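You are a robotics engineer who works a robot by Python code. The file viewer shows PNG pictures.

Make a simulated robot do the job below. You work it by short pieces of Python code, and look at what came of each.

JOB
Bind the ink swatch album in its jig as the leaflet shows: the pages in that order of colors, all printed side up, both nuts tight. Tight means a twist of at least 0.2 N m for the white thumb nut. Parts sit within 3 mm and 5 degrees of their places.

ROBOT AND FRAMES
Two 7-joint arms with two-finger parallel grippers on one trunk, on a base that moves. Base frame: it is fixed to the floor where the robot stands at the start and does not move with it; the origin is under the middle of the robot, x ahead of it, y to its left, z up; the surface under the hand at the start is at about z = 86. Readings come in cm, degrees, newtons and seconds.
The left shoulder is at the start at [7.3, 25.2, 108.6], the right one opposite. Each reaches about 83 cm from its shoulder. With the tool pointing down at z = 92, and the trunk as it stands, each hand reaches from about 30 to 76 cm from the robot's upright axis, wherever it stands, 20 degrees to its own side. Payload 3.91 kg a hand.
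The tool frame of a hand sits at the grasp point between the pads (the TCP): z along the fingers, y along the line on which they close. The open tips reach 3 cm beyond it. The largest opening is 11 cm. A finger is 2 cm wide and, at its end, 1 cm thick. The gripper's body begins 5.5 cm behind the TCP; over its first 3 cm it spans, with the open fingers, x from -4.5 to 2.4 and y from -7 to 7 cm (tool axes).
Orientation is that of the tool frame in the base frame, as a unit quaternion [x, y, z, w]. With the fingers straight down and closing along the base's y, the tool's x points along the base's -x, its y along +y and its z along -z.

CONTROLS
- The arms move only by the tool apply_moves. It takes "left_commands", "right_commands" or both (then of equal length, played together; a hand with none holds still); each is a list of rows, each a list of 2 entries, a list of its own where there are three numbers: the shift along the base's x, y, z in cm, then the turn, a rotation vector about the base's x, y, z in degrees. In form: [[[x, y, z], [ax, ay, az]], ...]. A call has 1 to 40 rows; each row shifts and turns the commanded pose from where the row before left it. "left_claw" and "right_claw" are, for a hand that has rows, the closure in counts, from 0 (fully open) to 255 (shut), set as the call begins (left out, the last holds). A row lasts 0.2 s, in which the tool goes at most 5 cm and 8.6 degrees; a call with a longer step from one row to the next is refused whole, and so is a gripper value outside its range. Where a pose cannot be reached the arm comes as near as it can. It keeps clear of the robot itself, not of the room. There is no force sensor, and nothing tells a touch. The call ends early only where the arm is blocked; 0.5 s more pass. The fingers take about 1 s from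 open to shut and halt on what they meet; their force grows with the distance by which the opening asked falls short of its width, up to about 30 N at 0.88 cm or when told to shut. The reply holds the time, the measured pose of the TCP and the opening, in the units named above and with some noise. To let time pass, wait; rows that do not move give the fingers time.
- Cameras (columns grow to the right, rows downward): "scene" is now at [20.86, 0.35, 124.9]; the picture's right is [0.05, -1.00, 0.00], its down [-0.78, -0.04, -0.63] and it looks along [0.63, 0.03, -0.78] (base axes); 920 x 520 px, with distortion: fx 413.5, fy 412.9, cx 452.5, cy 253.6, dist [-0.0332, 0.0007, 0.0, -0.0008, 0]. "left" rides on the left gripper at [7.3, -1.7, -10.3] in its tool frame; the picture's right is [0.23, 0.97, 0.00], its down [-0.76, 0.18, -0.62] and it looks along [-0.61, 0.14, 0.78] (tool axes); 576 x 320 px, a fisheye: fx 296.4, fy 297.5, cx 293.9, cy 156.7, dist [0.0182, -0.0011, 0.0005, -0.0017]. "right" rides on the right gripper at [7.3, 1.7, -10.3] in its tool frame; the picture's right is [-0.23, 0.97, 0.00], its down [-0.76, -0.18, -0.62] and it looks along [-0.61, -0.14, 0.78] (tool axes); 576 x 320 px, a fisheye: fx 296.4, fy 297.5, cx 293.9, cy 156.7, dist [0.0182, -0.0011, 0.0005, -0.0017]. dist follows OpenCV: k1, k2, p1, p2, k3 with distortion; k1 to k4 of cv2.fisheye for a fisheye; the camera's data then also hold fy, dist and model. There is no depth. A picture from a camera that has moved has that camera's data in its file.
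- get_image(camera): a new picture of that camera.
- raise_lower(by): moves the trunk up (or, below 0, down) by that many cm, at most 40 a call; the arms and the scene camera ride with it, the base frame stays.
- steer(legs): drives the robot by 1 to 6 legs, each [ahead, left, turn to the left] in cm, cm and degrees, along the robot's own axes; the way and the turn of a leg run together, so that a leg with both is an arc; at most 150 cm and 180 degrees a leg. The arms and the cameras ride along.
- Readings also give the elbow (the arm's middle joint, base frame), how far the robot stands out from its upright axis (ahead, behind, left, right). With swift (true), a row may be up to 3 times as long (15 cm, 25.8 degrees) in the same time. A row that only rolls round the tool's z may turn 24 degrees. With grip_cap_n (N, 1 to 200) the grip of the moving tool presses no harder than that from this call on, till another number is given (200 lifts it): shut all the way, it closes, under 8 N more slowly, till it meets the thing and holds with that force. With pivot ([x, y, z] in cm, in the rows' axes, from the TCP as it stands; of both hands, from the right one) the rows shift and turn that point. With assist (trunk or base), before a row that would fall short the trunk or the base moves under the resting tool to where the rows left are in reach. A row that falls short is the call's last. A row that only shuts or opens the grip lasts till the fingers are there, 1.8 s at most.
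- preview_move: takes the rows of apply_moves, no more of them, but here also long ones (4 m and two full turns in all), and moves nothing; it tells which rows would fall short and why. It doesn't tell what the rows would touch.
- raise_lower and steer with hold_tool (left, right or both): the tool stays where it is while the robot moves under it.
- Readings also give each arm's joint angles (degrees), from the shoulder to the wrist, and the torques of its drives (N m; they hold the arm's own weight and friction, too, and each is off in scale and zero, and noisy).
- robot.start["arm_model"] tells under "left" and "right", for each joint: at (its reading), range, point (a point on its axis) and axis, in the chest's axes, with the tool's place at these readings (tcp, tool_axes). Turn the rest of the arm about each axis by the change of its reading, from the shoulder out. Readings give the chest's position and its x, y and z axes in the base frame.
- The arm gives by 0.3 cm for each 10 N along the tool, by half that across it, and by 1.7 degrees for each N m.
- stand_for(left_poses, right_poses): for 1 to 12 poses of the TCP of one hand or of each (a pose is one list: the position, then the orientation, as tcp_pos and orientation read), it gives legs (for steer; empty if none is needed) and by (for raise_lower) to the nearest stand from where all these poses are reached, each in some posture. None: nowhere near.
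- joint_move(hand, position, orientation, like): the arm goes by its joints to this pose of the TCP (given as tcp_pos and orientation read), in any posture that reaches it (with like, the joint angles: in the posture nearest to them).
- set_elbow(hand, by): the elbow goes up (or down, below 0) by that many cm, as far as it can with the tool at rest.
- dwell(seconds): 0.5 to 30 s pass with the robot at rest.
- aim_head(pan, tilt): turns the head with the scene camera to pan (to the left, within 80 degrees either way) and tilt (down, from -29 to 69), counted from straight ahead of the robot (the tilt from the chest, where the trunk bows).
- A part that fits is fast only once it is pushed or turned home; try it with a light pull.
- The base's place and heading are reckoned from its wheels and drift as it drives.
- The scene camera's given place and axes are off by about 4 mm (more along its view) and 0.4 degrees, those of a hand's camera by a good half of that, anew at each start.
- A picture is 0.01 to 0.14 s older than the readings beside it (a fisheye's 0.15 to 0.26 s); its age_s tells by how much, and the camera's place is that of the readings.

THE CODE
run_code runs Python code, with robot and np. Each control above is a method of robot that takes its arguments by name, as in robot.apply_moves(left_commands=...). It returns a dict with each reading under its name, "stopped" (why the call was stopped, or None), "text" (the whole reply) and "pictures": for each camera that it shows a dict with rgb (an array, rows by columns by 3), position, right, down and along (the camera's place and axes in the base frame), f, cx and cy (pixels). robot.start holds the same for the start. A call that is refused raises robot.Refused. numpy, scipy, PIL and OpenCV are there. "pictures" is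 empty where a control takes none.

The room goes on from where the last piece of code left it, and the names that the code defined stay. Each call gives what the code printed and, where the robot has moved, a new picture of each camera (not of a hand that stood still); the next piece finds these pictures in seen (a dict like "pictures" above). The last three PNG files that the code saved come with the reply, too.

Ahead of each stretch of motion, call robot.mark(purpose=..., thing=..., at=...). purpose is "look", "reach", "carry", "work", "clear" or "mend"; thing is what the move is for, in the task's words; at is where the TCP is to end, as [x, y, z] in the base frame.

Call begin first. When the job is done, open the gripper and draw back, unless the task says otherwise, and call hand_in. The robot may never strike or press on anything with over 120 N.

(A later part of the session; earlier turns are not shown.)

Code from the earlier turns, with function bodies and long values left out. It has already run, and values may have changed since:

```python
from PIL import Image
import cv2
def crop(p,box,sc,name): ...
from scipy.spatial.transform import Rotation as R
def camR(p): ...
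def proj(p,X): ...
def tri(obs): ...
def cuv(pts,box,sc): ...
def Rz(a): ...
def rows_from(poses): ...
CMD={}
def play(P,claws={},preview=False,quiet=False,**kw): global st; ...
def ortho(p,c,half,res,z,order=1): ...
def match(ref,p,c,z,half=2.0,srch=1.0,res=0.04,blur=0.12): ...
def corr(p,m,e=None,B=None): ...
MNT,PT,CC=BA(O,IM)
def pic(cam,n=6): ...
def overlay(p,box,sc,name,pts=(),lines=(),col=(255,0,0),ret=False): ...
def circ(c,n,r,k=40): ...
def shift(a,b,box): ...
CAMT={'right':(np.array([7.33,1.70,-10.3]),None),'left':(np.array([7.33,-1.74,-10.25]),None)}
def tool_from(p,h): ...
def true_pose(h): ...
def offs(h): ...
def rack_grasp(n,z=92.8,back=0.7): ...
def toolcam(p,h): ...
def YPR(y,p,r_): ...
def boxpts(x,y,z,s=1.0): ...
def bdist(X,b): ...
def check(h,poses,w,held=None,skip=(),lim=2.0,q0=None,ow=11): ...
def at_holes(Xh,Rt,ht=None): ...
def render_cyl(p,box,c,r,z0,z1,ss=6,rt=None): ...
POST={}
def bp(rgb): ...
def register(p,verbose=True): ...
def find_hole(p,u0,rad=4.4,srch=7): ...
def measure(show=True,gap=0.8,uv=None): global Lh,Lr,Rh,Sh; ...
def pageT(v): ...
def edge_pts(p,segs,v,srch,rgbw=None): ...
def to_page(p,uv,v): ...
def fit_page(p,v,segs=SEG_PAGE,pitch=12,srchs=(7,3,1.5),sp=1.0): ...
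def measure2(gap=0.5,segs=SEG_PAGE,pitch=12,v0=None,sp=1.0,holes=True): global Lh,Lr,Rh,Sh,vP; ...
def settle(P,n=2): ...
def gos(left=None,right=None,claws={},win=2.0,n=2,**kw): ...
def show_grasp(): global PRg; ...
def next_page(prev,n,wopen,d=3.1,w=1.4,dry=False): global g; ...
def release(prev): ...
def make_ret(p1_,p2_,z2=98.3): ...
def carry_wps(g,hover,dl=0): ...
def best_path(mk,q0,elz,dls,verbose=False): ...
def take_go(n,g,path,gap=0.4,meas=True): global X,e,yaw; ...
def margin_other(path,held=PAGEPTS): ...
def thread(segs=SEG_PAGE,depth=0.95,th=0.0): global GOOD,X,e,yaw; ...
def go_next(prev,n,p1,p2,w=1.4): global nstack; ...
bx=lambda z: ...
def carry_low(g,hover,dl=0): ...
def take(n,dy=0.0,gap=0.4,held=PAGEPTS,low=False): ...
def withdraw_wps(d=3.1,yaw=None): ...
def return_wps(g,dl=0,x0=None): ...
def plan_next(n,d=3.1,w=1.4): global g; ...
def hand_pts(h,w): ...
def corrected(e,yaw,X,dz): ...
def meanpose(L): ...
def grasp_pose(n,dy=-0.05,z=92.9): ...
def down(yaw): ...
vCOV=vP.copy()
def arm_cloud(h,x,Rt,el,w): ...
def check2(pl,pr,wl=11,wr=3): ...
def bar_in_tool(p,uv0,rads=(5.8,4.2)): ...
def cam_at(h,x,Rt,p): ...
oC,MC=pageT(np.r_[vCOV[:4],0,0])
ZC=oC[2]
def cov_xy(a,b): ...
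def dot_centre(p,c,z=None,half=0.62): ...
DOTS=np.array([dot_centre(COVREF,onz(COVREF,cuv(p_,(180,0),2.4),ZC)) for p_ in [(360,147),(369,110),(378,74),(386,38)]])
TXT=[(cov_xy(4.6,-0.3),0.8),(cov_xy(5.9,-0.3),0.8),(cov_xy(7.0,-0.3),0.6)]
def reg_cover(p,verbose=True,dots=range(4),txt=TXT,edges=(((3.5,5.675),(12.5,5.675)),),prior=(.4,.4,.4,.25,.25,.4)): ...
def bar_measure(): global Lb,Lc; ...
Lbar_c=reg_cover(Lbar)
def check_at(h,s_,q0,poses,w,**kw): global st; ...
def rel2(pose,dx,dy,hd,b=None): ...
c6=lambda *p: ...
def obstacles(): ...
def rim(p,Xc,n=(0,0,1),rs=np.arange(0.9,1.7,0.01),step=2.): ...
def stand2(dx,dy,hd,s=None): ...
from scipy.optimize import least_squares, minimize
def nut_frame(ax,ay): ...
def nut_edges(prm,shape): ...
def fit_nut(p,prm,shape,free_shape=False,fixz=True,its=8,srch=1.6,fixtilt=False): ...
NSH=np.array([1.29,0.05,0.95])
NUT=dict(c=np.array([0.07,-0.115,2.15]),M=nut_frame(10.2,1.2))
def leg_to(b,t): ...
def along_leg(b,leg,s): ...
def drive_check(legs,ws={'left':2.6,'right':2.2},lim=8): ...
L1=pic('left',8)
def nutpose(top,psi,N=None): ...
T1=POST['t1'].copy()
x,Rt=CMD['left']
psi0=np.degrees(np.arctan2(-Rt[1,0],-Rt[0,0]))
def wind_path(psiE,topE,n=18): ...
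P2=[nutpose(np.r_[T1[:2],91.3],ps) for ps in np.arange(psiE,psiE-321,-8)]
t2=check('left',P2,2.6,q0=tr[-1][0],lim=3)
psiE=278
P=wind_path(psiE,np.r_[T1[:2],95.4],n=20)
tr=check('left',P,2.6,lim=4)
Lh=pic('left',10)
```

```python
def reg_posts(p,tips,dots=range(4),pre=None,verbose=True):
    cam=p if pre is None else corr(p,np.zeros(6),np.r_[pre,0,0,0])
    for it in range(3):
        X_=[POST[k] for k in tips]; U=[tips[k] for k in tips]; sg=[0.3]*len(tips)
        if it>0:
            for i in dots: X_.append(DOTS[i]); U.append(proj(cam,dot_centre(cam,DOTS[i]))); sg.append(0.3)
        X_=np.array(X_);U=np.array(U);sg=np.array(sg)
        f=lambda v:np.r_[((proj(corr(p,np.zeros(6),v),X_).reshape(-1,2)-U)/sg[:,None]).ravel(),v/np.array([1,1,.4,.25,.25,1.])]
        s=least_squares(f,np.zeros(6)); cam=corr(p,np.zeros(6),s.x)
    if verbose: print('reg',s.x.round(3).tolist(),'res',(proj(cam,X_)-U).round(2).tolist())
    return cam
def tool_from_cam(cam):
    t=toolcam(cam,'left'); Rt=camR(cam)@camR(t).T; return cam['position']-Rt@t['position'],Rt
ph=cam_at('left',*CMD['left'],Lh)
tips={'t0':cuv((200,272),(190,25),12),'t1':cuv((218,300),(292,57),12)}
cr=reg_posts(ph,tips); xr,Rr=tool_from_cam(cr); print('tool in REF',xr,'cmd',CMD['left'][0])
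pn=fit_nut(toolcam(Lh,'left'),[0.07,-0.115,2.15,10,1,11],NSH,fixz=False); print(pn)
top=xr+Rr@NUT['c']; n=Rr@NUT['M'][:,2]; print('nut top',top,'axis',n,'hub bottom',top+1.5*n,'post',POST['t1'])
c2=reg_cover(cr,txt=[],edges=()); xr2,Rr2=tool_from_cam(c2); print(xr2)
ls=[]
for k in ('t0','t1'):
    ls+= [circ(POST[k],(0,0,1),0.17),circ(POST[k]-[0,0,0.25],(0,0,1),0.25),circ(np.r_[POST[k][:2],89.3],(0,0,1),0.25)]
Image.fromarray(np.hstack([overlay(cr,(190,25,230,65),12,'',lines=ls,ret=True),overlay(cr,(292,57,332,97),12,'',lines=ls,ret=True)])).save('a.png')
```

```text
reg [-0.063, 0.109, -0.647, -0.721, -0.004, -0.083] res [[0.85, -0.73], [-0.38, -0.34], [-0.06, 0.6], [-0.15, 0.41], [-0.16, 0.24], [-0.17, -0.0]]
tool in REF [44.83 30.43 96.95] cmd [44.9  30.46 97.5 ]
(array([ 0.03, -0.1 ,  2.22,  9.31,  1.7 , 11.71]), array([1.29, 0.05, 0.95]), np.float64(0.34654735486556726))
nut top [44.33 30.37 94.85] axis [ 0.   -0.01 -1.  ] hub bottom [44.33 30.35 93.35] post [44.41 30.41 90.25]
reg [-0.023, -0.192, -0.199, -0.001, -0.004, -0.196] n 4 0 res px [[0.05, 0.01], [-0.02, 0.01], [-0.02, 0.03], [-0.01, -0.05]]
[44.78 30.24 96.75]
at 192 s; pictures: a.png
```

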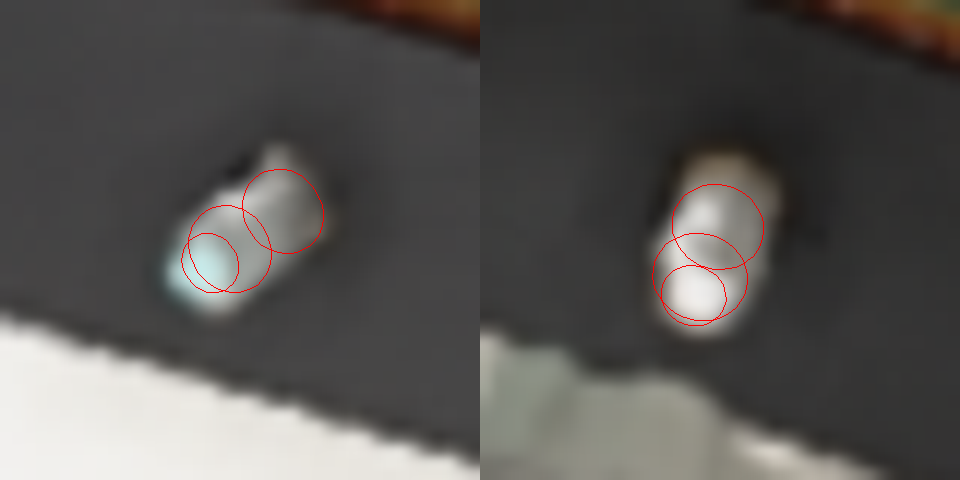

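```python
ls=[]
for k in ('t0','t1'):
    ls+= [circ(POST[k],(0,0,1),0.17),circ(np.r_[POST[k][:2],89.3],(0,0,1),0.25)]
overlay(Lbar_c,(0,0,576,320),2,'a.png',lines=ls,pts=DOTS)
O1=ortho(c2,(41.5,25),9,0.02,ZC); O2=ortho(Lbar_c,(41.5,25),9,0.02,ZC)
Image.fromarray(np.hstack([O1,O2]).clip(0,255).astype(np.uint8)).save('b.png')
print(TXT,ZC,vCOV,oC,Lbar_c['position'])
```

```text
[(array([40.98, 25.5 , 89.01]), 0.8), (array([41.05, 24.2 , 89.01]), 0.8), (array([41.12, 23.1 , 89.01]), 0.6)] 89.00754799838226 [41.   30.11 89.01  3.38  0.04 -0.24] [41.   30.11 89.01] [ 33.6   28.02 102.45]
at 192 s; pictures: a.png, b.png
```

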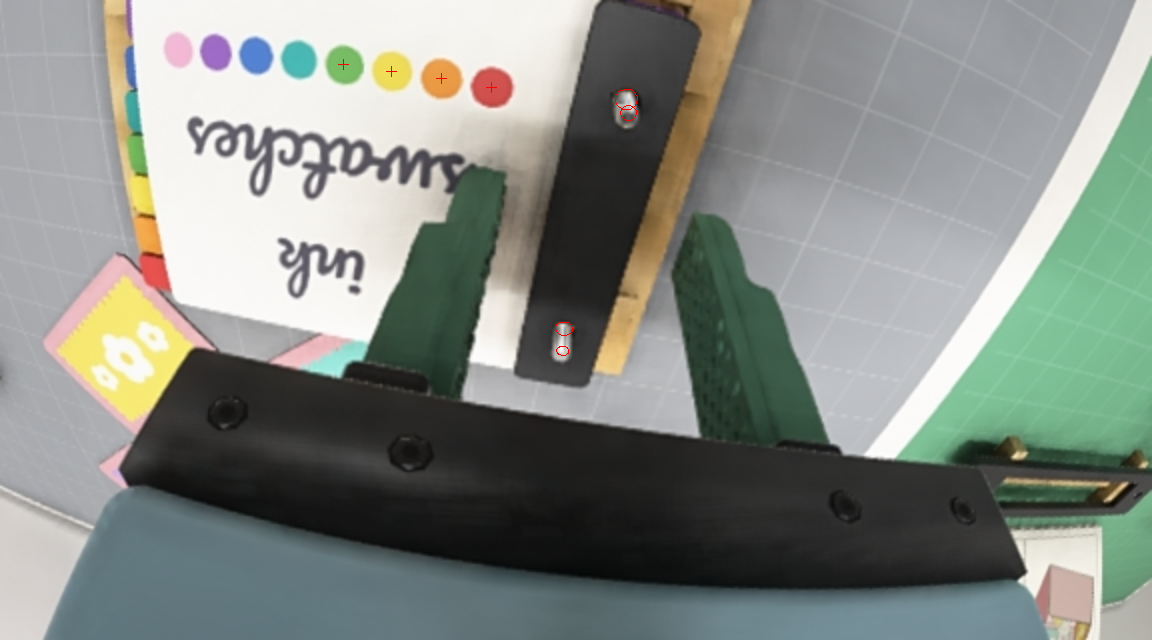

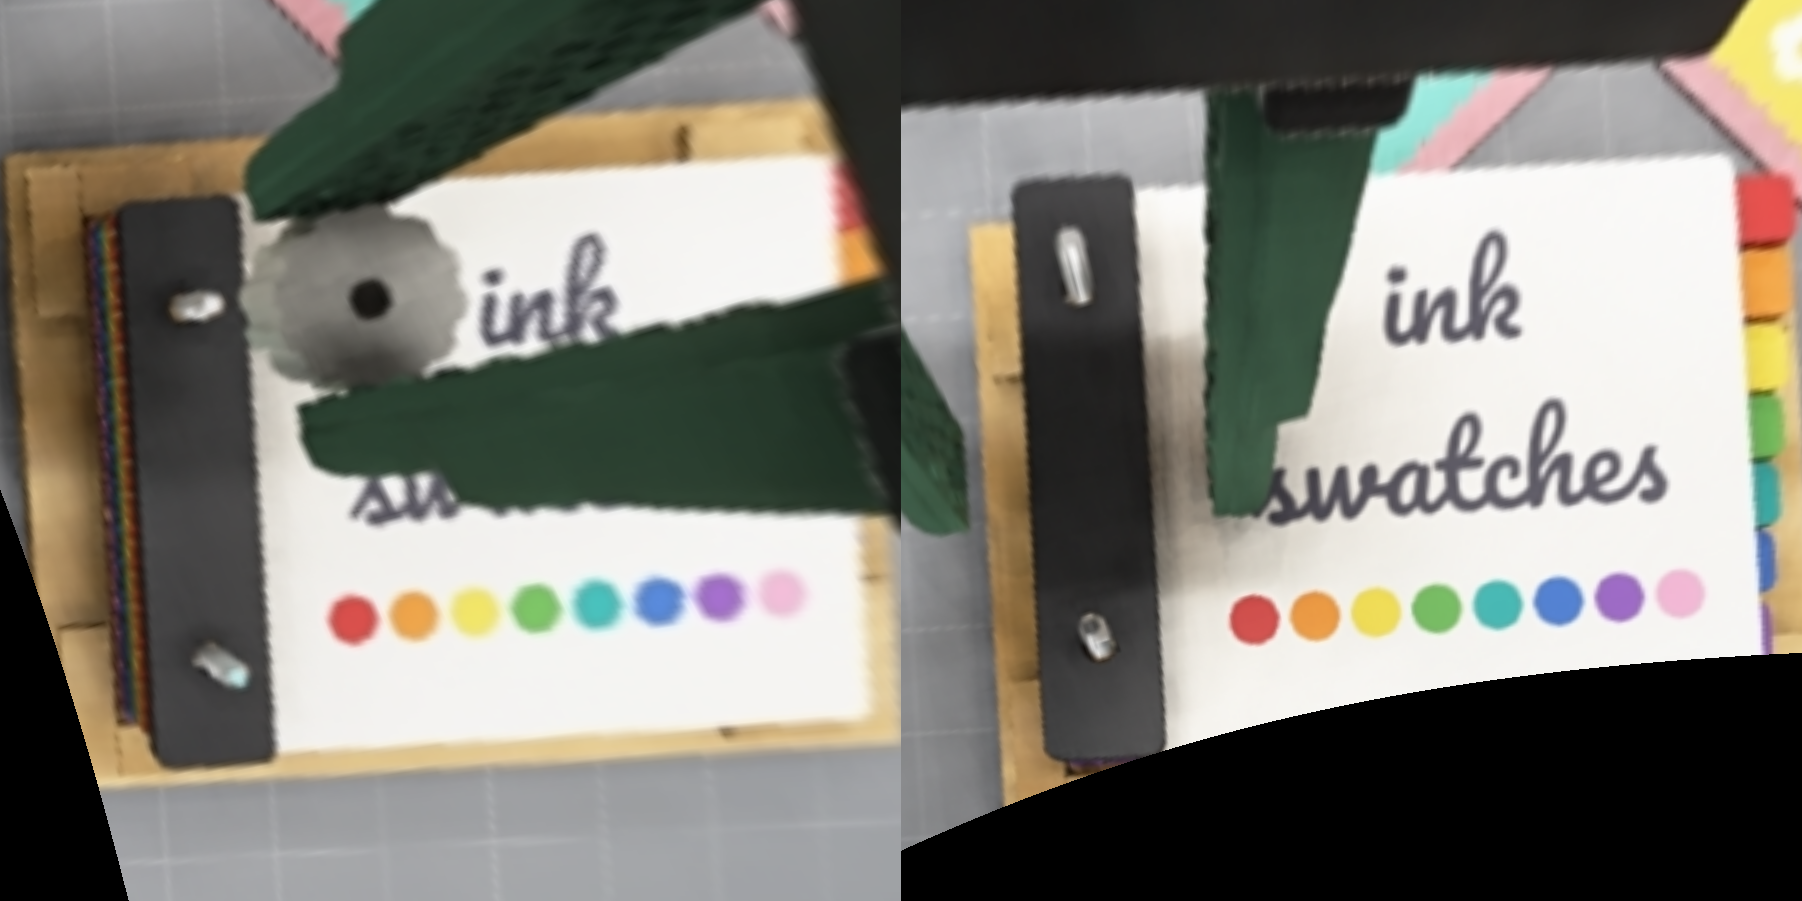

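```python
D8=np.array([dot_centre(Lbar_c,DOTS[0]+(DOTS[3]-DOTS[0])/3*i) for i in range(8)]); print(D8, np.diff(D8,axis=0)[:,:2].round(3).tolist())
PATCH=[(np.array([44.3,23.0]),0.85),(np.array([44.6,22.5]),0.7)]
def reg_all(p,cam0,dots=range(8),patch=PATCH,edges=(((2.5,-5.675),(13,-5.675)),((6.5,5.675),(12.5,5.675))),tips={},prior=(1,1,.5,.3,.3,1.),verbose=True,ew=0.08):
    cam=cam0; vv_=np.r_[vCOV[:4],0,0]
    for it in range(3):
        X_=[];U=[];sg=[]
        for i in dots: X_.append(D8[i]); U.append(proj(cam,dot_centre(cam,D8[i]))); sg.append(.15)
        for c,h in patch:
            m,sc=match(Lbar_c,cam,c,ZC,h,0.3,0.02,0.06)
            if m is not None and sc>0.8: X_.append(np.r_[c,ZC]); U.append(proj(cam,m)); sg.append(.2)
        for k,u in tips.items(): X_.append(TIP[k]); U.append(u); sg.append(.3)
        X_=np.array(X_);U=np.array(U);sg=np.array(sg)
        E=edge_pts(cam,edges,vv_,4) if len(edges) else np.zeros((0,3)); A=np.array([s[0] for s in edges])[E[:,0].astype(int)] if len(E) else None
        def f(v):
            c=corr(p,np.zeros(6),v); r_=[((proj(c,X_).reshape(-1,2)-U)/sg[:,None]).ravel(),v/np.array(prior)]
            if len(E): r_.append((to_page(c,E[:,1:],vv_)[:,1]-A[:,1])/ew)
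            return np.concatenate(r_)
        s=least_squares(f,np.zeros(6),loss='soft_l1'); cam=corr(p,np.zeros(6),s.x)
    if verbose: print('reg',s.x.round(3).tolist(),len(X_),len(E),'res',(proj(cam,X_)-U).round(2).tolist(), 'edge',(to_page(cam,E[:,1:],vv_)[:,1]).round(2)[::4] if len(E) else '')
    return cam
PATCH=[(np.array([44.45,23.55]),0.6),(np.array([44.9,22.2]),0.6)]
ca=reg_all(ph,c2,patch=PATCH); cb=reg_all(ph,c2,patch=PATCH,edges=())
for c in (ca,cb): print(tool_from_cam(c)[0])
Image.fromarray(np.hstack([np.array(Image.fromarray(Lbar_c['rgb']).crop(b).resize((480,480),Image.BICUBIC)) for b in ((293,34,333,74),(261,151,301,191))])).save('a.png')
```

```text
[[38.12 26.94 89.01]
 [38.19 25.73 89.01]
 [38.26 24.51 89.01]
 [38.33 23.29 89.01]
 [38.41 22.07 89.01]
 [38.49 20.86 89.01]
 [38.56 19.64 89.01]
 [38.64 18.42 89.01]] [[0.073, -1.217], [0.074, -1.217], [0.073, -1.216], [0.076, -1.221], [0.075, -1.216], [0.075, -1.217], [0.075, -1.216]]
reg [-0.004, -0.282, -0.507, 0.103, -0.135, -0.647] 10 122 res [[0.01, -0.04], [-0.03, -0.02], [-0.01, -0.02], [0.03, -0.0], [0.07, 0.02], [0.18, -0.04], [0.07, 0.05], [0.1, -0.0], [-0.06, 0.12], [-0.02, 0.08]] edge [-5.66 -5.69 -5.67 -5.67 -5.65 -5.65 -5.7  -5.69 -5.67 -5.65 -5.64 -5.69 -5.67 -5.65 -5.64 -5.65 -5.65 -5.66  5.66  5.69  5.68  5.68  5.69  5.68
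  5.68  5.68  5.7   5.67  5.68  5.68  5.67]
reg [-0.086, -0.274, -0.509, 0.078, -0.321, -0.559] 10 0 res [[0.03, -0.03], [-0.04, -0.01], [-0.04, -0.01], [-0.01, 0.01], [0.01, 0.02], [0.11, -0.05], [-0.01, 0.04], [0.01, -0.02], [-0.11, 0.05], [0.02, 0.04]] edge 
[44.84 30.18 96.98]
[44.8  30.19 96.98]
at 192 s; pictures: a.png
```

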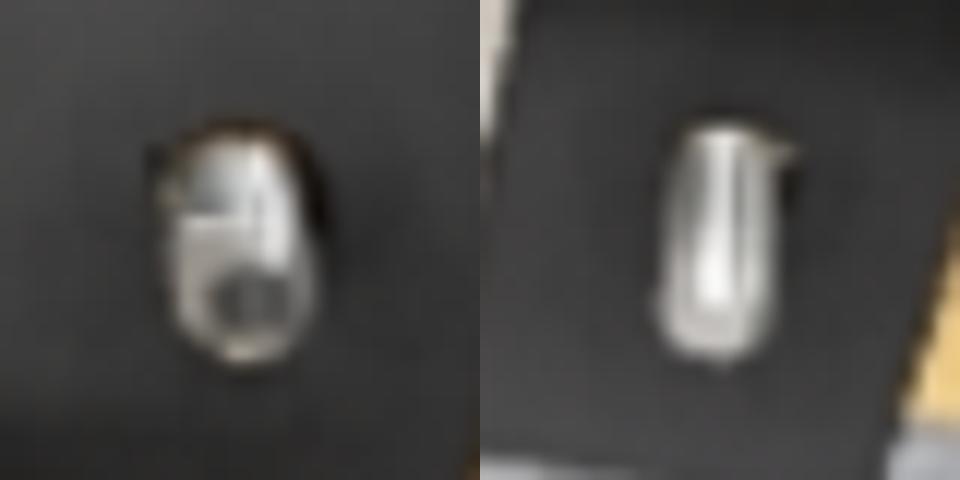

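```python
TIP={}
for k,u in (('t0',cuv((250,300),(293,34),12)),('t1',cuv((238,330),(261,151),12))):
    TIP[k],e=tri([(Lbar_c,u),(ca,tips[k])]); print(k,TIP[k],e,POST[k])
xr,Rr=tool_from_cam(ca); top=xr+Rr@NUT['c']; n=Rr@NUT['M'][:,2]; print('nut top',top,'axis',n,'hub bottom',top+1.5*n)
ims=[]
for cam_,bx in ((ca,((190,25,230,65),(292,57,332,97))),(Lbar_c,((293,34,333,74),(261,151,301,191)))):
    ls=[]
    for k in TIP: ls+= [circ(TIP[k],(0,0,1),0.14),circ(TIP[k]-[0,0,0.15],(0,0,1),0.25),circ(np.r_[TIP[k][:2],89.3],(0,0,1),0.25)]
    ims.append(np.hstack([overlay(cam_,b,12,'',lines=ls,ret=True) for b in bx]))
Image.fromarray(np.vstack(ims)).save('a.png')
```

```text
t0 [37.5  29.95 90.47] [array([-0.3,  0.1]), array([-0.1, -0.2])] [37.46 30.   90.25]
t1 [44.44 30.36 90.48] [array([-0.4,  0.2]), array([-0.1, -0.4])] [44.41 30.41 90.25]
nut top [44.35 30.15 94.88] axis [ 0.  0. -1.] hub bottom [44.35 30.15 93.38]
at 192 s; pictures: a.png
```

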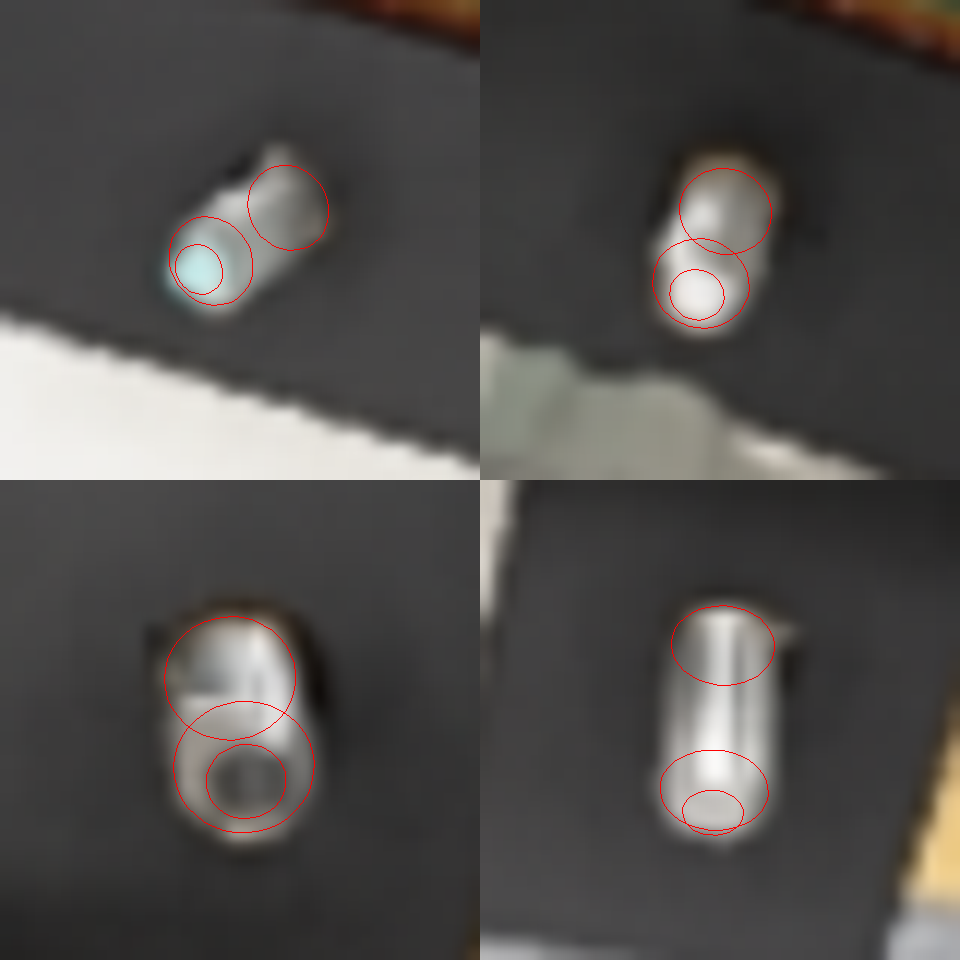

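```python
Lh2=pic('left',10); print(np.abs(Lh2['rgb'].astype(float)-Lh['rgb']).mean())
ph2=cam_at('left',*CMD['left'],Lh2); cc=dict(ca); cc['rgb']=Lh2['rgb']
ca2=reg_all(ph2,cc,patch=PATCH); xr,Rr=tool_from_cam(ca2); top=xr+Rr@NUT['c']; n=Rr@NUT['M'][:,2]; print('nut top',top,'axis',n.round(3).tolist(),'hub bottom',top+1.5*n)
print(fit_nut(toolcam(Lh2,'left'),[0.07,-0.115,2.15,10,1,11],NSH,fixz=False))
print(fit_nut(toolcam(Lh2,'left'),[0.07,-0.115,2.17,10,1,11],NSH,fixz=True))
print(fit_nut(toolcam(L1,'left'),[0.07,-0.115,2.17,10,1,11],NSH,fixz=False))
```

```text
1.7349265769675926
reg [-0.006, -0.281, -0.512, 0.093, -0.138, -0.644] 10 121 res [[0.01, -0.04], [-0.03, -0.02], [-0.02, -0.02], [0.02, -0.0], [0.06, 0.02], [0.18, -0.04], [0.07, 0.06], [0.11, 0.0], [-0.05, 0.12], [-0.02, 0.08]] edge [-5.65 -5.69 -5.68 -5.68 -5.65 -5.66 -5.7  -5.69 -5.67 -5.65 -5.65 -5.68 -5.66 -5.65 -5.64 -5.66 -5.65 -5.69  5.67  5.69  5.67  5.68  5.68  5.67
  5.67  5.68  5.69  5.67  5.68  5.68  5.67]
nut top [44.35 30.15 94.88] axis [0.002, 0.002, -1.0] hub bottom [44.35 30.15 93.38]
(array([ 0.03, -0.1 ,  2.22,  9.32,  1.61, 11.8 ]), array([1.29, 0.05, 0.95]), np.float64(0.33937344240353007))
(array([ 0.06, -0.11,  2.18,  9.4 ,  1.96, 11.74]), array([1.29, 0.05, 0.95]), np.float64(0.36113827711667024))
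(array([ 0.08, -0.12,  2.14,  9.58,  2.13, 11.46]), array([1.29, 0.05, 0.95]), np.float64(0.37083024767186684))
at 192 s; pictures: none, as the robot has not moved
```

```python
NUT=dict(c=np.array([0.06,-0.11,2.17]),M=nut_frame(9.8,1.4))
OFF=CMD['left'][0]-xr; print(OFF)
T1=np.array([44.44,30.37,90.48]); HN=1.5
def npose(T,depth,psi): 
    x,Rt=nutpose(np.r_[T[:2],T[2]+HN-depth],psi); return x+OFF,Rt
a=npose(T1,-1.2,psiE); b=npose(T1,-0.2,psiE); c=npose(T1,0.35,psiE)
robot.mark(purpose='carry',thing='white thumb nut',at=[float(v) for v in c[0]])
gos(left=[(*a,1.0),(*b,0.6),(*c,0.25)],win=1.2)
Ld=pic('left',10); Sd=pic('scene',8); crop(Ld,(0,0,576,320),2,'a.png'); crop(Sd,(310,170,400,260),10,'b.png')
```

```text
[0.07 0.28 0.52]
t 193.8 stopped None base [-7.25, 13.16, 1.0] chest [-1.29, 13.01, 109.33]
  left [44.79 31.01 93.97] w 2.53 err [-0.19  0.31 -0.3 ] [ 0.32  0.31 -0.43] 
    q [146.0, 31.1, -118.6, 92.2, -59.3, 79.5, 147.4] tq [20.07, -0.89, 7.81, -2.43, 0.28, 0.07, 0.05] elb [27.26, 53.5, 119.79]
   ["left joints allow a turn about the tool's z of: [320.0, -40.0]"]
at 194 s; pictures: scene, left, a.png, b.png
```

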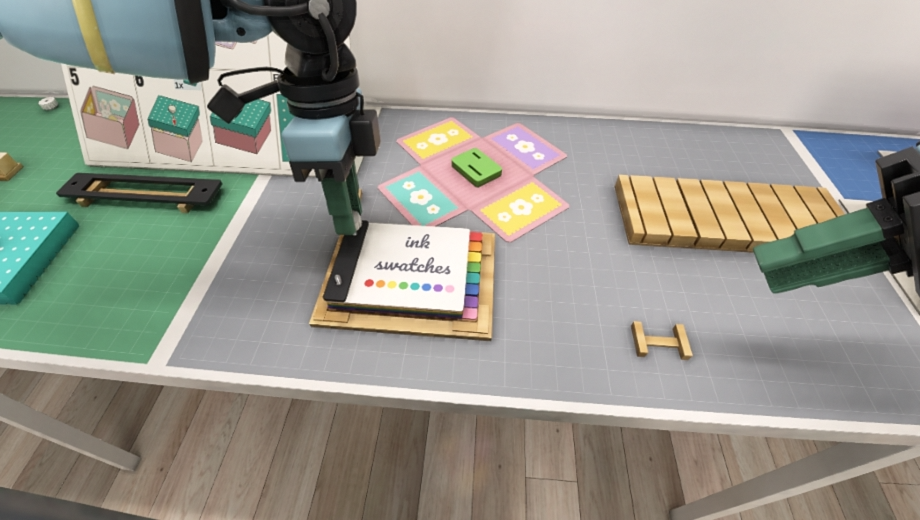

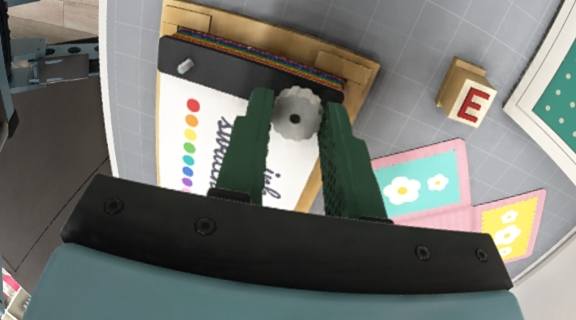

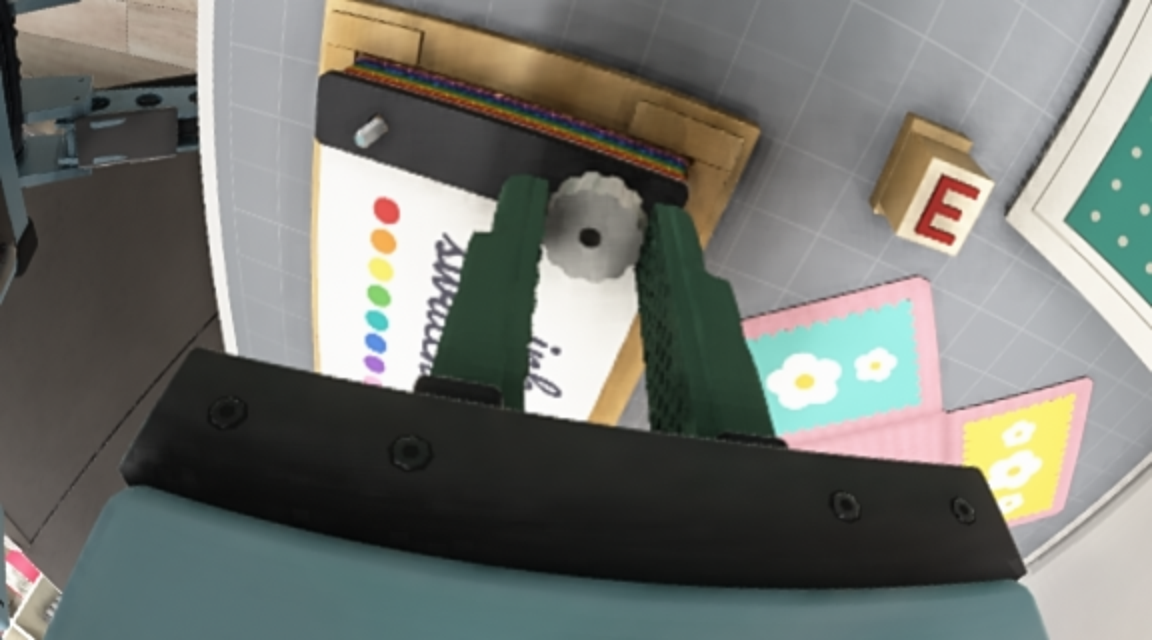

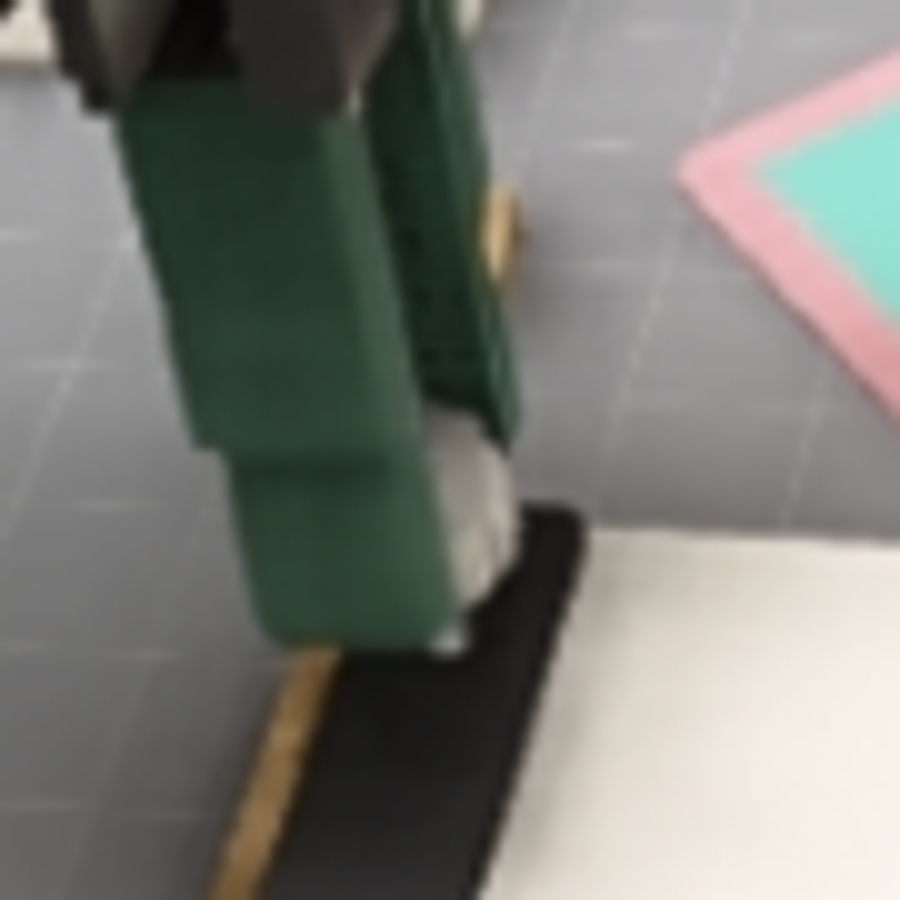

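```python
def where(L,dots=range(6),patch=[],edges=(((2.5,-5.675),(7,-5.675)),((6.5,5.675),(12.5,5.675))),verbose=True,N=None,dxy=np.zeros(3),tips={}):
    N=NUT if N is None else N
    p=cam_at('left',CMD['left'][0]-OFF,Rz(-0.6)@CMD['left'][1],L)
    c=reg_all(p,corr(p,np.zeros(6),np.r_[dxy,0,0,0]),dots=dots,patch=patch,edges=edges,verbose=verbose,tips=tips,prior=(.5,.5,.5,.3,.3,.7)); xr,Rr=tool_from_cam(c)
    top=xr+Rr@N['c']; n=Rr@N['M'][:,2]; print('tool',xr,'nut top',top,'axis',n.round(3).tolist()); return c,xr,Rr
cd,xd,Rd=where(Ld)
print(fit_nut(toolcam(Ld,'left'),[0.06,-0.11,2.17,10,1,11],NSH,fixz=False))
print('expected top',T1+[0,0,HN-0.35])
```

```text
reg [-1.775, 0.047, -0.052, -0.787, -5.752, 0.462] 6 71 res [[-0.03, -0.12], [-0.03, -0.08], [-0.04, 0.1], [-0.09, 0.11], [-0.06, -0.01], [-0.03, 0.01]] edge [-5.72 -5.43 -5.71 -5.7  -5.71 -5.74 -5.74 -5.71 -5.71 -5.71  5.68  5.66  5.67  5.68  5.7   5.7   5.7   5.48]
tool [44.22 30.35 93.96] nut top [43.96 30.26 91.81] axis [0.1, -0.013, -0.995]
(array([ 0.09, -0.12,  2.11,  9.35,  2.29, 11.5 ]), array([1.29, 0.05, 0.95]), np.float64(0.3571305128772872))
expected top [44.44 30.37 91.63]
at 194 s; pictures: none, as the robot has not moved
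```

```python
def handmask(p,nut=True):
    m=np.zeros((320,576),np.uint8); I=p['rgb'].astype(int)
    cv2.fillPoly(m,[np.array([(0,320),(0,300),(55,232),(93,170),(290,198),(494,229),(520,287),(540,320)],np.int32)],1)
    g=((I[...,1]>I[...,0]+4)&(I[...,1]>I[...,2]+2)&(I.max(-1)<125)&(I[...,0]<85)).astype(np.uint8); reg=np.zeros_like(g); reg[78:235,165:425]=1
    g=cv2.morphologyEx(g*reg,cv2.MORPH_OPEN,np.ones((3,3),np.uint8)); g=cv2.morphologyEx(g,cv2.MORPH_CLOSE,np.ones((9,9),np.uint8)); m|=g
    m[180:235,165:425]=1
    if nut: cv2.circle(m,(297,114),30,1,-1)
    return cv2.dilate(m,np.ones((7,7),np.uint8))
def visible(p,m,c,z,h):
    g=np.linspace(-h,h,7); X=np.array([[c[0]+a,c[1]+b,z] for a in g for b in g]); uv=proj(p,X)
    if ((X-p['position'])@p['along']<2).any() or (uv<2).any() or (uv[:,0]>573).any() or (uv[:,1]>317).any(): return False
    return not m[uv[:,1].round().astype(int),uv[:,0].round().astype(int)].any()
ZT=86.15
Om=ortho(ca2,(47,27),16,0.035,ZT); Image.fromarray(Om.clip(0,255).astype(np.uint8)).save('a.png')
m=handmask(Ld); Image.fromarray((Ld['rgb']*(1-0.6*m[...,None])).astype(np.uint8)).resize((1152,640)).save('b.png')
```

```text
at 194 s; pictures: a.png, b.png
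```

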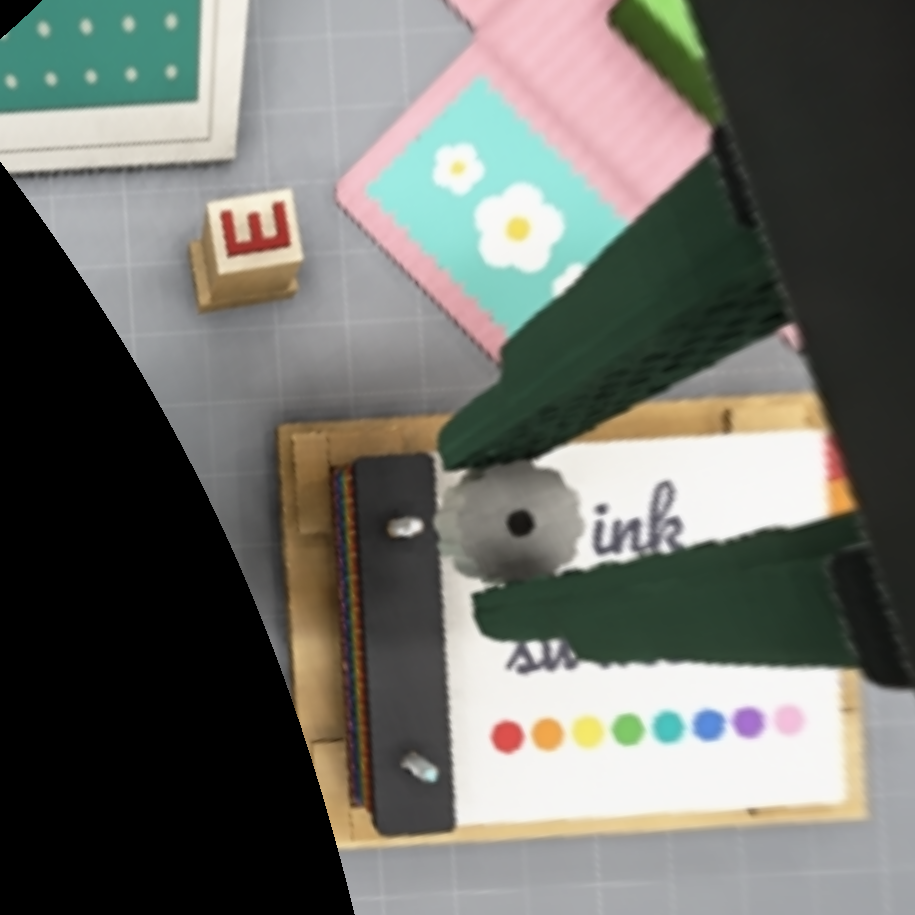

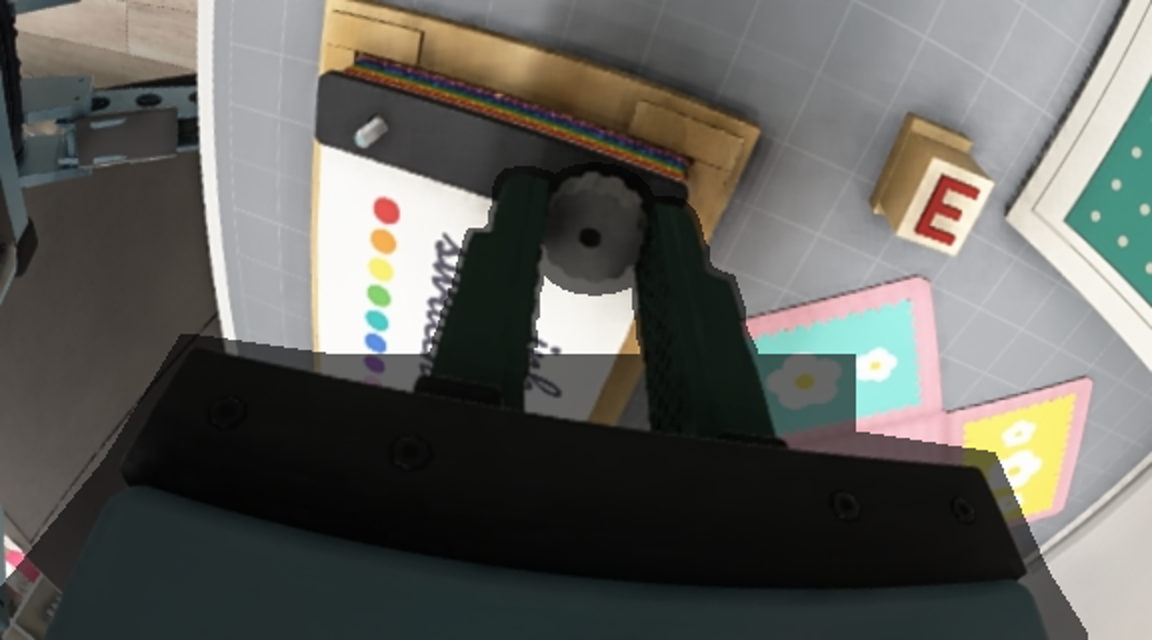

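```python
def handmask(p,nut=True):
    m=np.zeros((320,576),np.uint8); I=p['rgb'].astype(int)
    cv2.fillPoly(m,[np.array([(0,320),(0,300),(55,232),(93,170),(290,198),(494,229),(520,287),(540,320)],np.int32)],1)
    g=((I[...,1]>I[...,0]+4)&(I[...,1]>I[...,2]+2)&(I.max(-1)<125)&(I[...,0]<85)).astype(np.uint8); reg=np.zeros_like(g); reg[78:235,165:425]=1
    g=cv2.morphologyEx(g*reg,cv2.MORPH_OPEN,np.ones((3,3),np.uint8)); g=cv2.morphologyEx(g,cv2.MORPH_CLOSE,np.ones((9,9),np.uint8)); m|=g
    m[184:205,180:255]=1; m[213:230,355:415]=1
    if nut: cv2.circle(m,(297,114),29,1,-1)
    return cv2.dilate(m,np.ones((3,3),np.uint8))
# landmarks: (reference picture, centre, z, half size)
LM=[(ca2,np.array([55.0,24.9]),86.3,1.5),(ca2,np.array([57.15,27.0]),86.3,1.1),(ca2,np.array([56.3,30.4]),86.3,1.0)]
for a_ in np.arange(21.0,26.1,1.0): LM.append((Lbar_c,np.array([40.85+(26-a_)*0.06-0.3,a_]),ZC,0.5))
LM+=[(Lbar_c,np.array([41.2,20.0]),ZC,0.7),(Lbar_c,np.array([41.2,21.5]),ZC,0.7),(Lbar_c,np.array([43.9,23.6]),ZC,0.6),(Lbar_c,np.array([44.5,22.2]),ZC,0.6)]
def where(L,verbose=True,N=None,dxy=np.zeros(3),tips={},pose=None,tilt=0.25):
    N=NUT if N is None else N; x,Rt=CMD['left'] if pose is None else pose
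    p=cam_at('left',x-OFF,Rz(-0.6)@Rt,L); cam=corr(p,np.zeros(6),np.r_[dxy,0,0,0]); m=handmask(L)
    for it in range(3):
        X_=[];U=[];sg=[]
        for d_ in D8:
            if visible(cam,m,d_,ZC,0.55): X_.append(d_); U.append(proj(cam,dot_centre(cam,d_))); sg.append(.15)
        nd=len(X_)
        for ref,c,z,h in LM:
            if visible(cam,m,c,z,h+0.05):
                q,sc=match(ref,cam,c,z,h,0.5 if it==0 else 0.25,0.025,0.07)
                if q is not None and sc>0.85: X_.append(np.r_[c,z]); U.append(proj(cam,q)); sg.append(.25)
        for k,u in tips.items(): X_.append(TIP[k]); U.append(u); sg.append(.3)
        X_=np.array(X_);U=np.array(U);sg=np.array(sg); c0=x-OFF
        def mk(v):   # v: shift of the TCP, turn about the TCP
            Rv=R.from_rotvec(np.radians(v[3:])).as_matrix(); return cam_at('left',c0+v[:3],Rv@Rz(-0.6)@Rt,L)
        f=lambda v:np.r_[((proj(mk(v),X_).reshape(-1,2)-U)/sg[:,None]).ravel(),v/np.array([.5,.5,.5,tilt,tilt,.7])]
        s=least_squares(f,np.zeros(6)); cam=mk(s.x)
    xr,Rr=tool_from_cam(cam); top=xr+Rr@N['c']; n=Rr@N['M'][:,2]
    if verbose: print('dev',s.x.round(2).tolist(),'dots',nd,'all',len(X_),'rms px %.2f'%np.sqrt(((proj(cam,X_)-U)**2).mean()),'| nut top',top,'axis',n.round(3).tolist())
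    return cam,xr,Rr
cd,xd,Rd=where(Ld)
_=where(Lh2,pose=(xr+OFF,Rz(0.6)@Rr))
overlay(cd,(160,40,220,100),10,'a.png',lines=[circ(TIP['t0'],(0,0,1),0.14),circ(np.r_[TIP['t0'][:2],89.3],(0,0,1),0.25)])
```

```text
dev [-0.04, 0.11, 0.03, 0.13, 0.02, -0.02] dots 6 all 8 rms px 0.05 | nut top [44.4  30.49 91.66] axis [-0.0, 0.002, -1.0]
dev [-0.02, -0.0, -0.01, -0.03, -0.09, 0.07] dots 8 all 11 rms px 0.04 | nut top [44.33 30.13 94.84] axis [-0.003, 0.004, -1.0]
at 194 s; pictures: a.png
```

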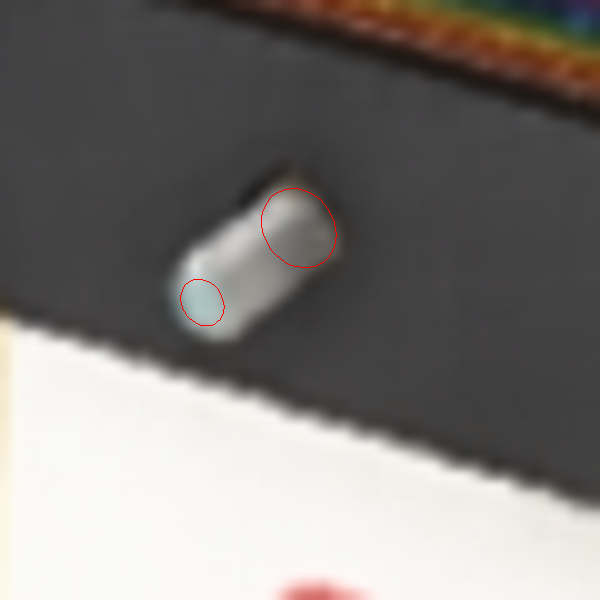

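```python
def reg_scene(S,verbose=True):
    cam=S
    for it in range(4):
        X_=[];U=[]
        if it==0:
            q,sc=match(Lbar_c,cam,np.array([41.6,21.5]),ZC,2.2,1.2,0.05,0.15); X_=[np.array([41.6,21.5,ZC])]; U=[proj(cam,q)]
        else:
            for d_ in D8: X_.append(d_); U.append(proj(cam,dot_centre(cam,d_)))
            for c,h in (((44.4,22.8),1.2),((41.2,21.0),1.2),((41.0,23.3),1.2)):
                q,sc=match(Lbar_c,cam,np.array(c),ZC,h,0.3,0.03,0.15)
                if q is not None and sc>0.8: X_.append(np.r_[c,ZC]); U.append(proj(cam,q))
        X_=np.array(X_);U=np.array(U)
        f=lambda v:np.r_[((proj(corr(S,np.zeros(6),v),X_).reshape(-1,2)-U)/0.15).ravel(),v/np.array([.5,.5,.3,.2,.2,.7])]
        s=least_squares(f,np.zeros(6)); cam=corr(S,np.zeros(6),s.x)
    if verbose: print('scene reg',s.x.round(2).tolist(),len(X_),'rms %.2f'%np.sqrt(((proj(cam,X_)-U)**2).mean()))
    return cam
sd=reg_scene(Sd)
def nut_lines(top,Rn,ph=11.5):
    t=np.radians(np.arange(0,361,3.)); rr=1.29+0.05*np.cos(12*(t-np.radians(ph)))
    return [top+np.c_[rr*np.cos(t),rr*np.sin(t),np.full(len(t),dz)]@Rn.T for dz in (0,0.95)]
def fing_lines(x,Rt,w):
    out=[]
    for s in (-1,1):
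        out.append(np.array([[-1,s*w/2,0],[-1,s*w/2,2.95],[1,s*w/2,2.95],[1,s*w/2,0]])@Rt.T+x)
        out.append(np.array([[-1,s*(w/2+1),1.3],[-1,s*(w/2+1),2.95],[1,s*(w/2+1),2.95],[1,s*(w/2+1),1.3]])@Rt.T+x)
    return out
ls=nut_lines(xd+Rd@NUT['c'],Rd@NUT['M'])+fing_lines(xd,Rd,2.53)+[circ(np.r_[TIP[k][:2],89.3],(0,0,1),0.25) for k in TIP]+[circ(TIP['t0'],(0,0,1),0.2)]
A_=overlay(sd,(325,195,375,295),10,'',lines=ls,ret=True); B_=np.array(Image.fromarray(Sd['rgb']).crop((325,195,375,295)).resize((500,1000),Image.BICUBIC))
Image.fromarray(np.hstack([A_,B_])).save('a.png')
```

```text
scene reg [0.26, 0.14, -0.13, -0.04, 0.14, -0.36] 11 rms 0.04
at 194 s; pictures: a.png
```

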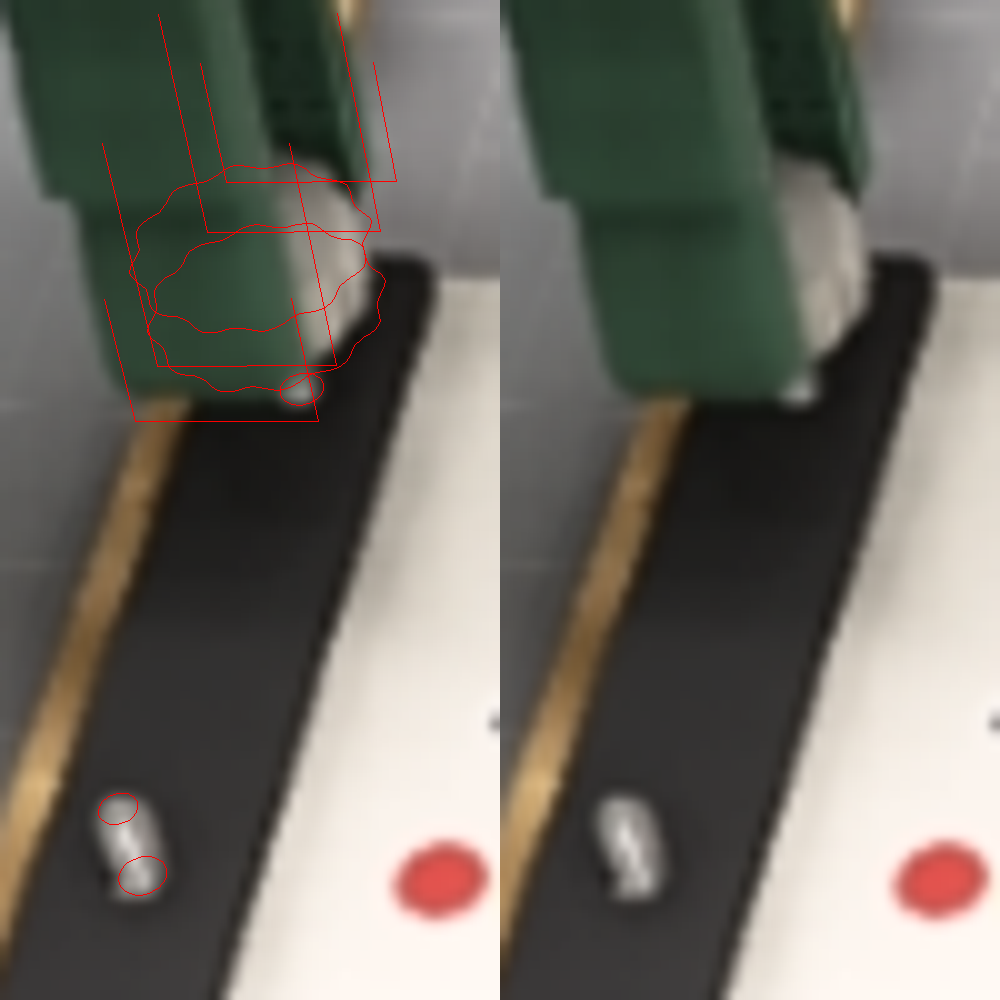

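```python
pf=fit_nut(toolcam(Ld,'left'),[0.06,-0.11,2.17,10,1,11],NSH,fixz=True)[0]; print(pf)
o=toolcam(Ld,'left')['position']; ims=[]
def nut_lines(top,Rn,ph=11.5,k=1.):
    t=np.radians(np.arange(0,361,3.)); rr=1.29+0.05*np.cos(12*(t-np.radians(ph)))
    return [top+k*np.c_[rr*np.cos(t),rr*np.sin(t),np.full(len(t),dz)]@Rn.T for dz in (0,0.95)]
for dl in (0,0.25,0.5):
    D=np.linalg.norm(pf[:3]-o); k=1-dl/D; c=o+(pf[:3]-o)*k; top=xd+Rd@c; print(dl,c,top,k)
    ims.append(overlay(sd,(342,205,370,240),20,'',lines=nut_lines(top,Rd@NUT['M'],k=k)+[circ(np.r_[TIP['t1'][:2],89.3],(0,0,1),0.25)],ret=True))
Image.fromarray(np.hstack(ims)).save('a.png')
print(MNT['left'],CAMT['left'][0],o)
```

```text
[ 0.06 -0.11  2.16  9.53  2.   11.43]
0 [ 0.06 -0.11  2.16] [44.4  30.49 91.67] 1.0
0.25 [ 0.19 -0.14  1.95] [44.39 30.62 91.88] 0.9828886776499073
0.5 [ 0.32 -0.17  1.74] [44.38 30.75 92.09] 0.9657773552998145
[ 0.04 -0.05 -0.13 -0.06 -0.14  0.04] [  7.33  -1.84 -10.25] [  7.45  -1.83 -10.32]
at 194 s; pictures: a.png
```

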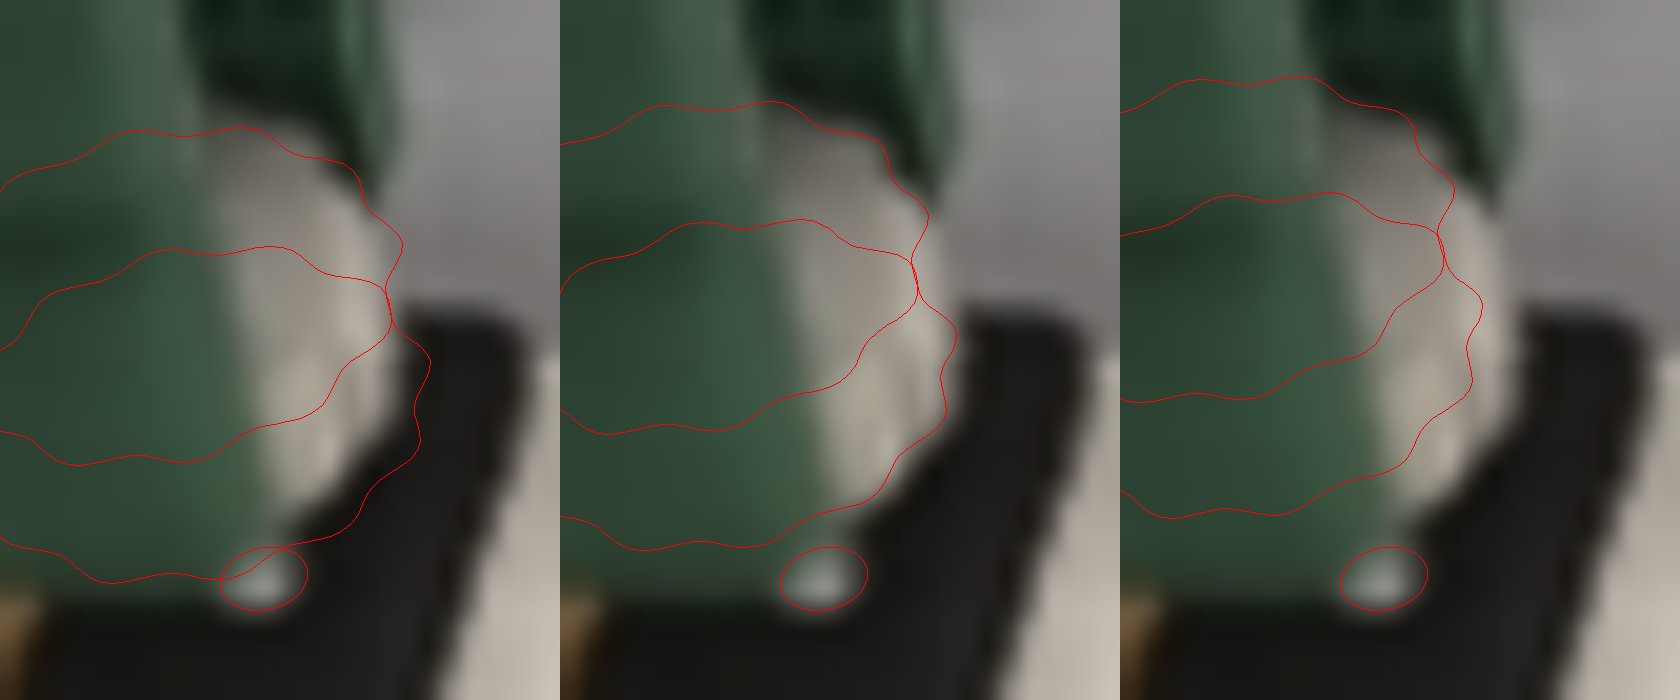

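```python
CTO=np.array([0.14,-0.03,-0.2]); MNT_old={h:MNT[h].copy() for h in MNT}
MNT['left']=MNT['left'].copy(); MNT['left'][:3]+=CAMT['left'][1].T@(-CTO)
OFF=OFF-CMD['left'][1]@CTO; NSH=NSH*0.984
pf=fit_nut(toolcam(Ld,'left'),[0.04,-0.11,2.17,10,1,11],NSH,fixz=True)[0]; print(pf,OFF)
NUT=dict(c=np.array([0.04,-0.11,2.17]),M=NUT['M'])
cd,xd,Rd=where(Ld)
x,Rt=CMD['left']; a=x+[0.05,-0.25,0]; b=a+[0,0,-0.42]
robot.mark(purpose='carry',thing='white thumb nut',at=[float(v) for v in b])
gos(left=[(a,Rt,0.25),(b,Rt,0.2)],win=0.8)
OFF=OFF+[0.05+0.04,-0.25+0.03-0.11,0]*np.array([0,0,0])
Le=pic('left',10); Se=pic('scene',8); ce,xe,Re=where(Le)
print(fit_nut(toolcam(Le,'left'),[0.04,-0.11,2.17,10,1,11],NSH,fixz=False))
se=reg_scene(Se); overlay(se,(342,205,370,240),20,'a.png',lines=nut_lines(xe+Re@NUT['c'],Re@NUT['M'],k=0.984)+[circ(np.r_[TIP['t1'][:2],89.3],(0,0,1),0.25)])
```

```text
[ 0.04 -0.11  2.16  9.53  2.   11.42] [0.08 0.13 0.32]
dev [-0.04, 0.11, 0.03, 0.13, 0.02, -0.02] dots 6 all 8 rms px 0.05 | nut top [44.39 30.61 91.86] axis [-0.0, 0.002, -1.0]
t 195.3 stopped None base [-7.25, 13.16, 1.0] chest [-1.29, 13.01, 109.33]
  left [44.84 30.61 93.68] w 2.53 err [-0.19  0.16 -0.17] [ 0.32  0.31 -0.43] 
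    q [145.5, 30.6, -118.6, 92.1, -59.5, 79.0, 147.7] tq [19.74, -0.82, 7.89, -2.24, 0.25, 0.0, 0.07] elb [27.37, 53.38, 119.56]
   ["left joints allow a turn about the tool's z of: [320.0, -40.0]"]
dev [-0.07, 0.05, 0.04, 0.17, -0.02, 0.02] dots 6 all 8 rms px 0.08 | nut top [44.41 30.3  91.45] axis [0.0, 0.003, -1.0]
(array([ 0.07, -0.12,  2.11,  9.6 ,  2.24, 11.43]), array([1.27, 0.05, 0.93]), np.float64(0.37209895635352086))
scene reg [0.26, 0.14, -0.14, -0.05, 0.14, -0.34] 11 rms 0.04
at 195 s; pictures: scene, left, a.png
```

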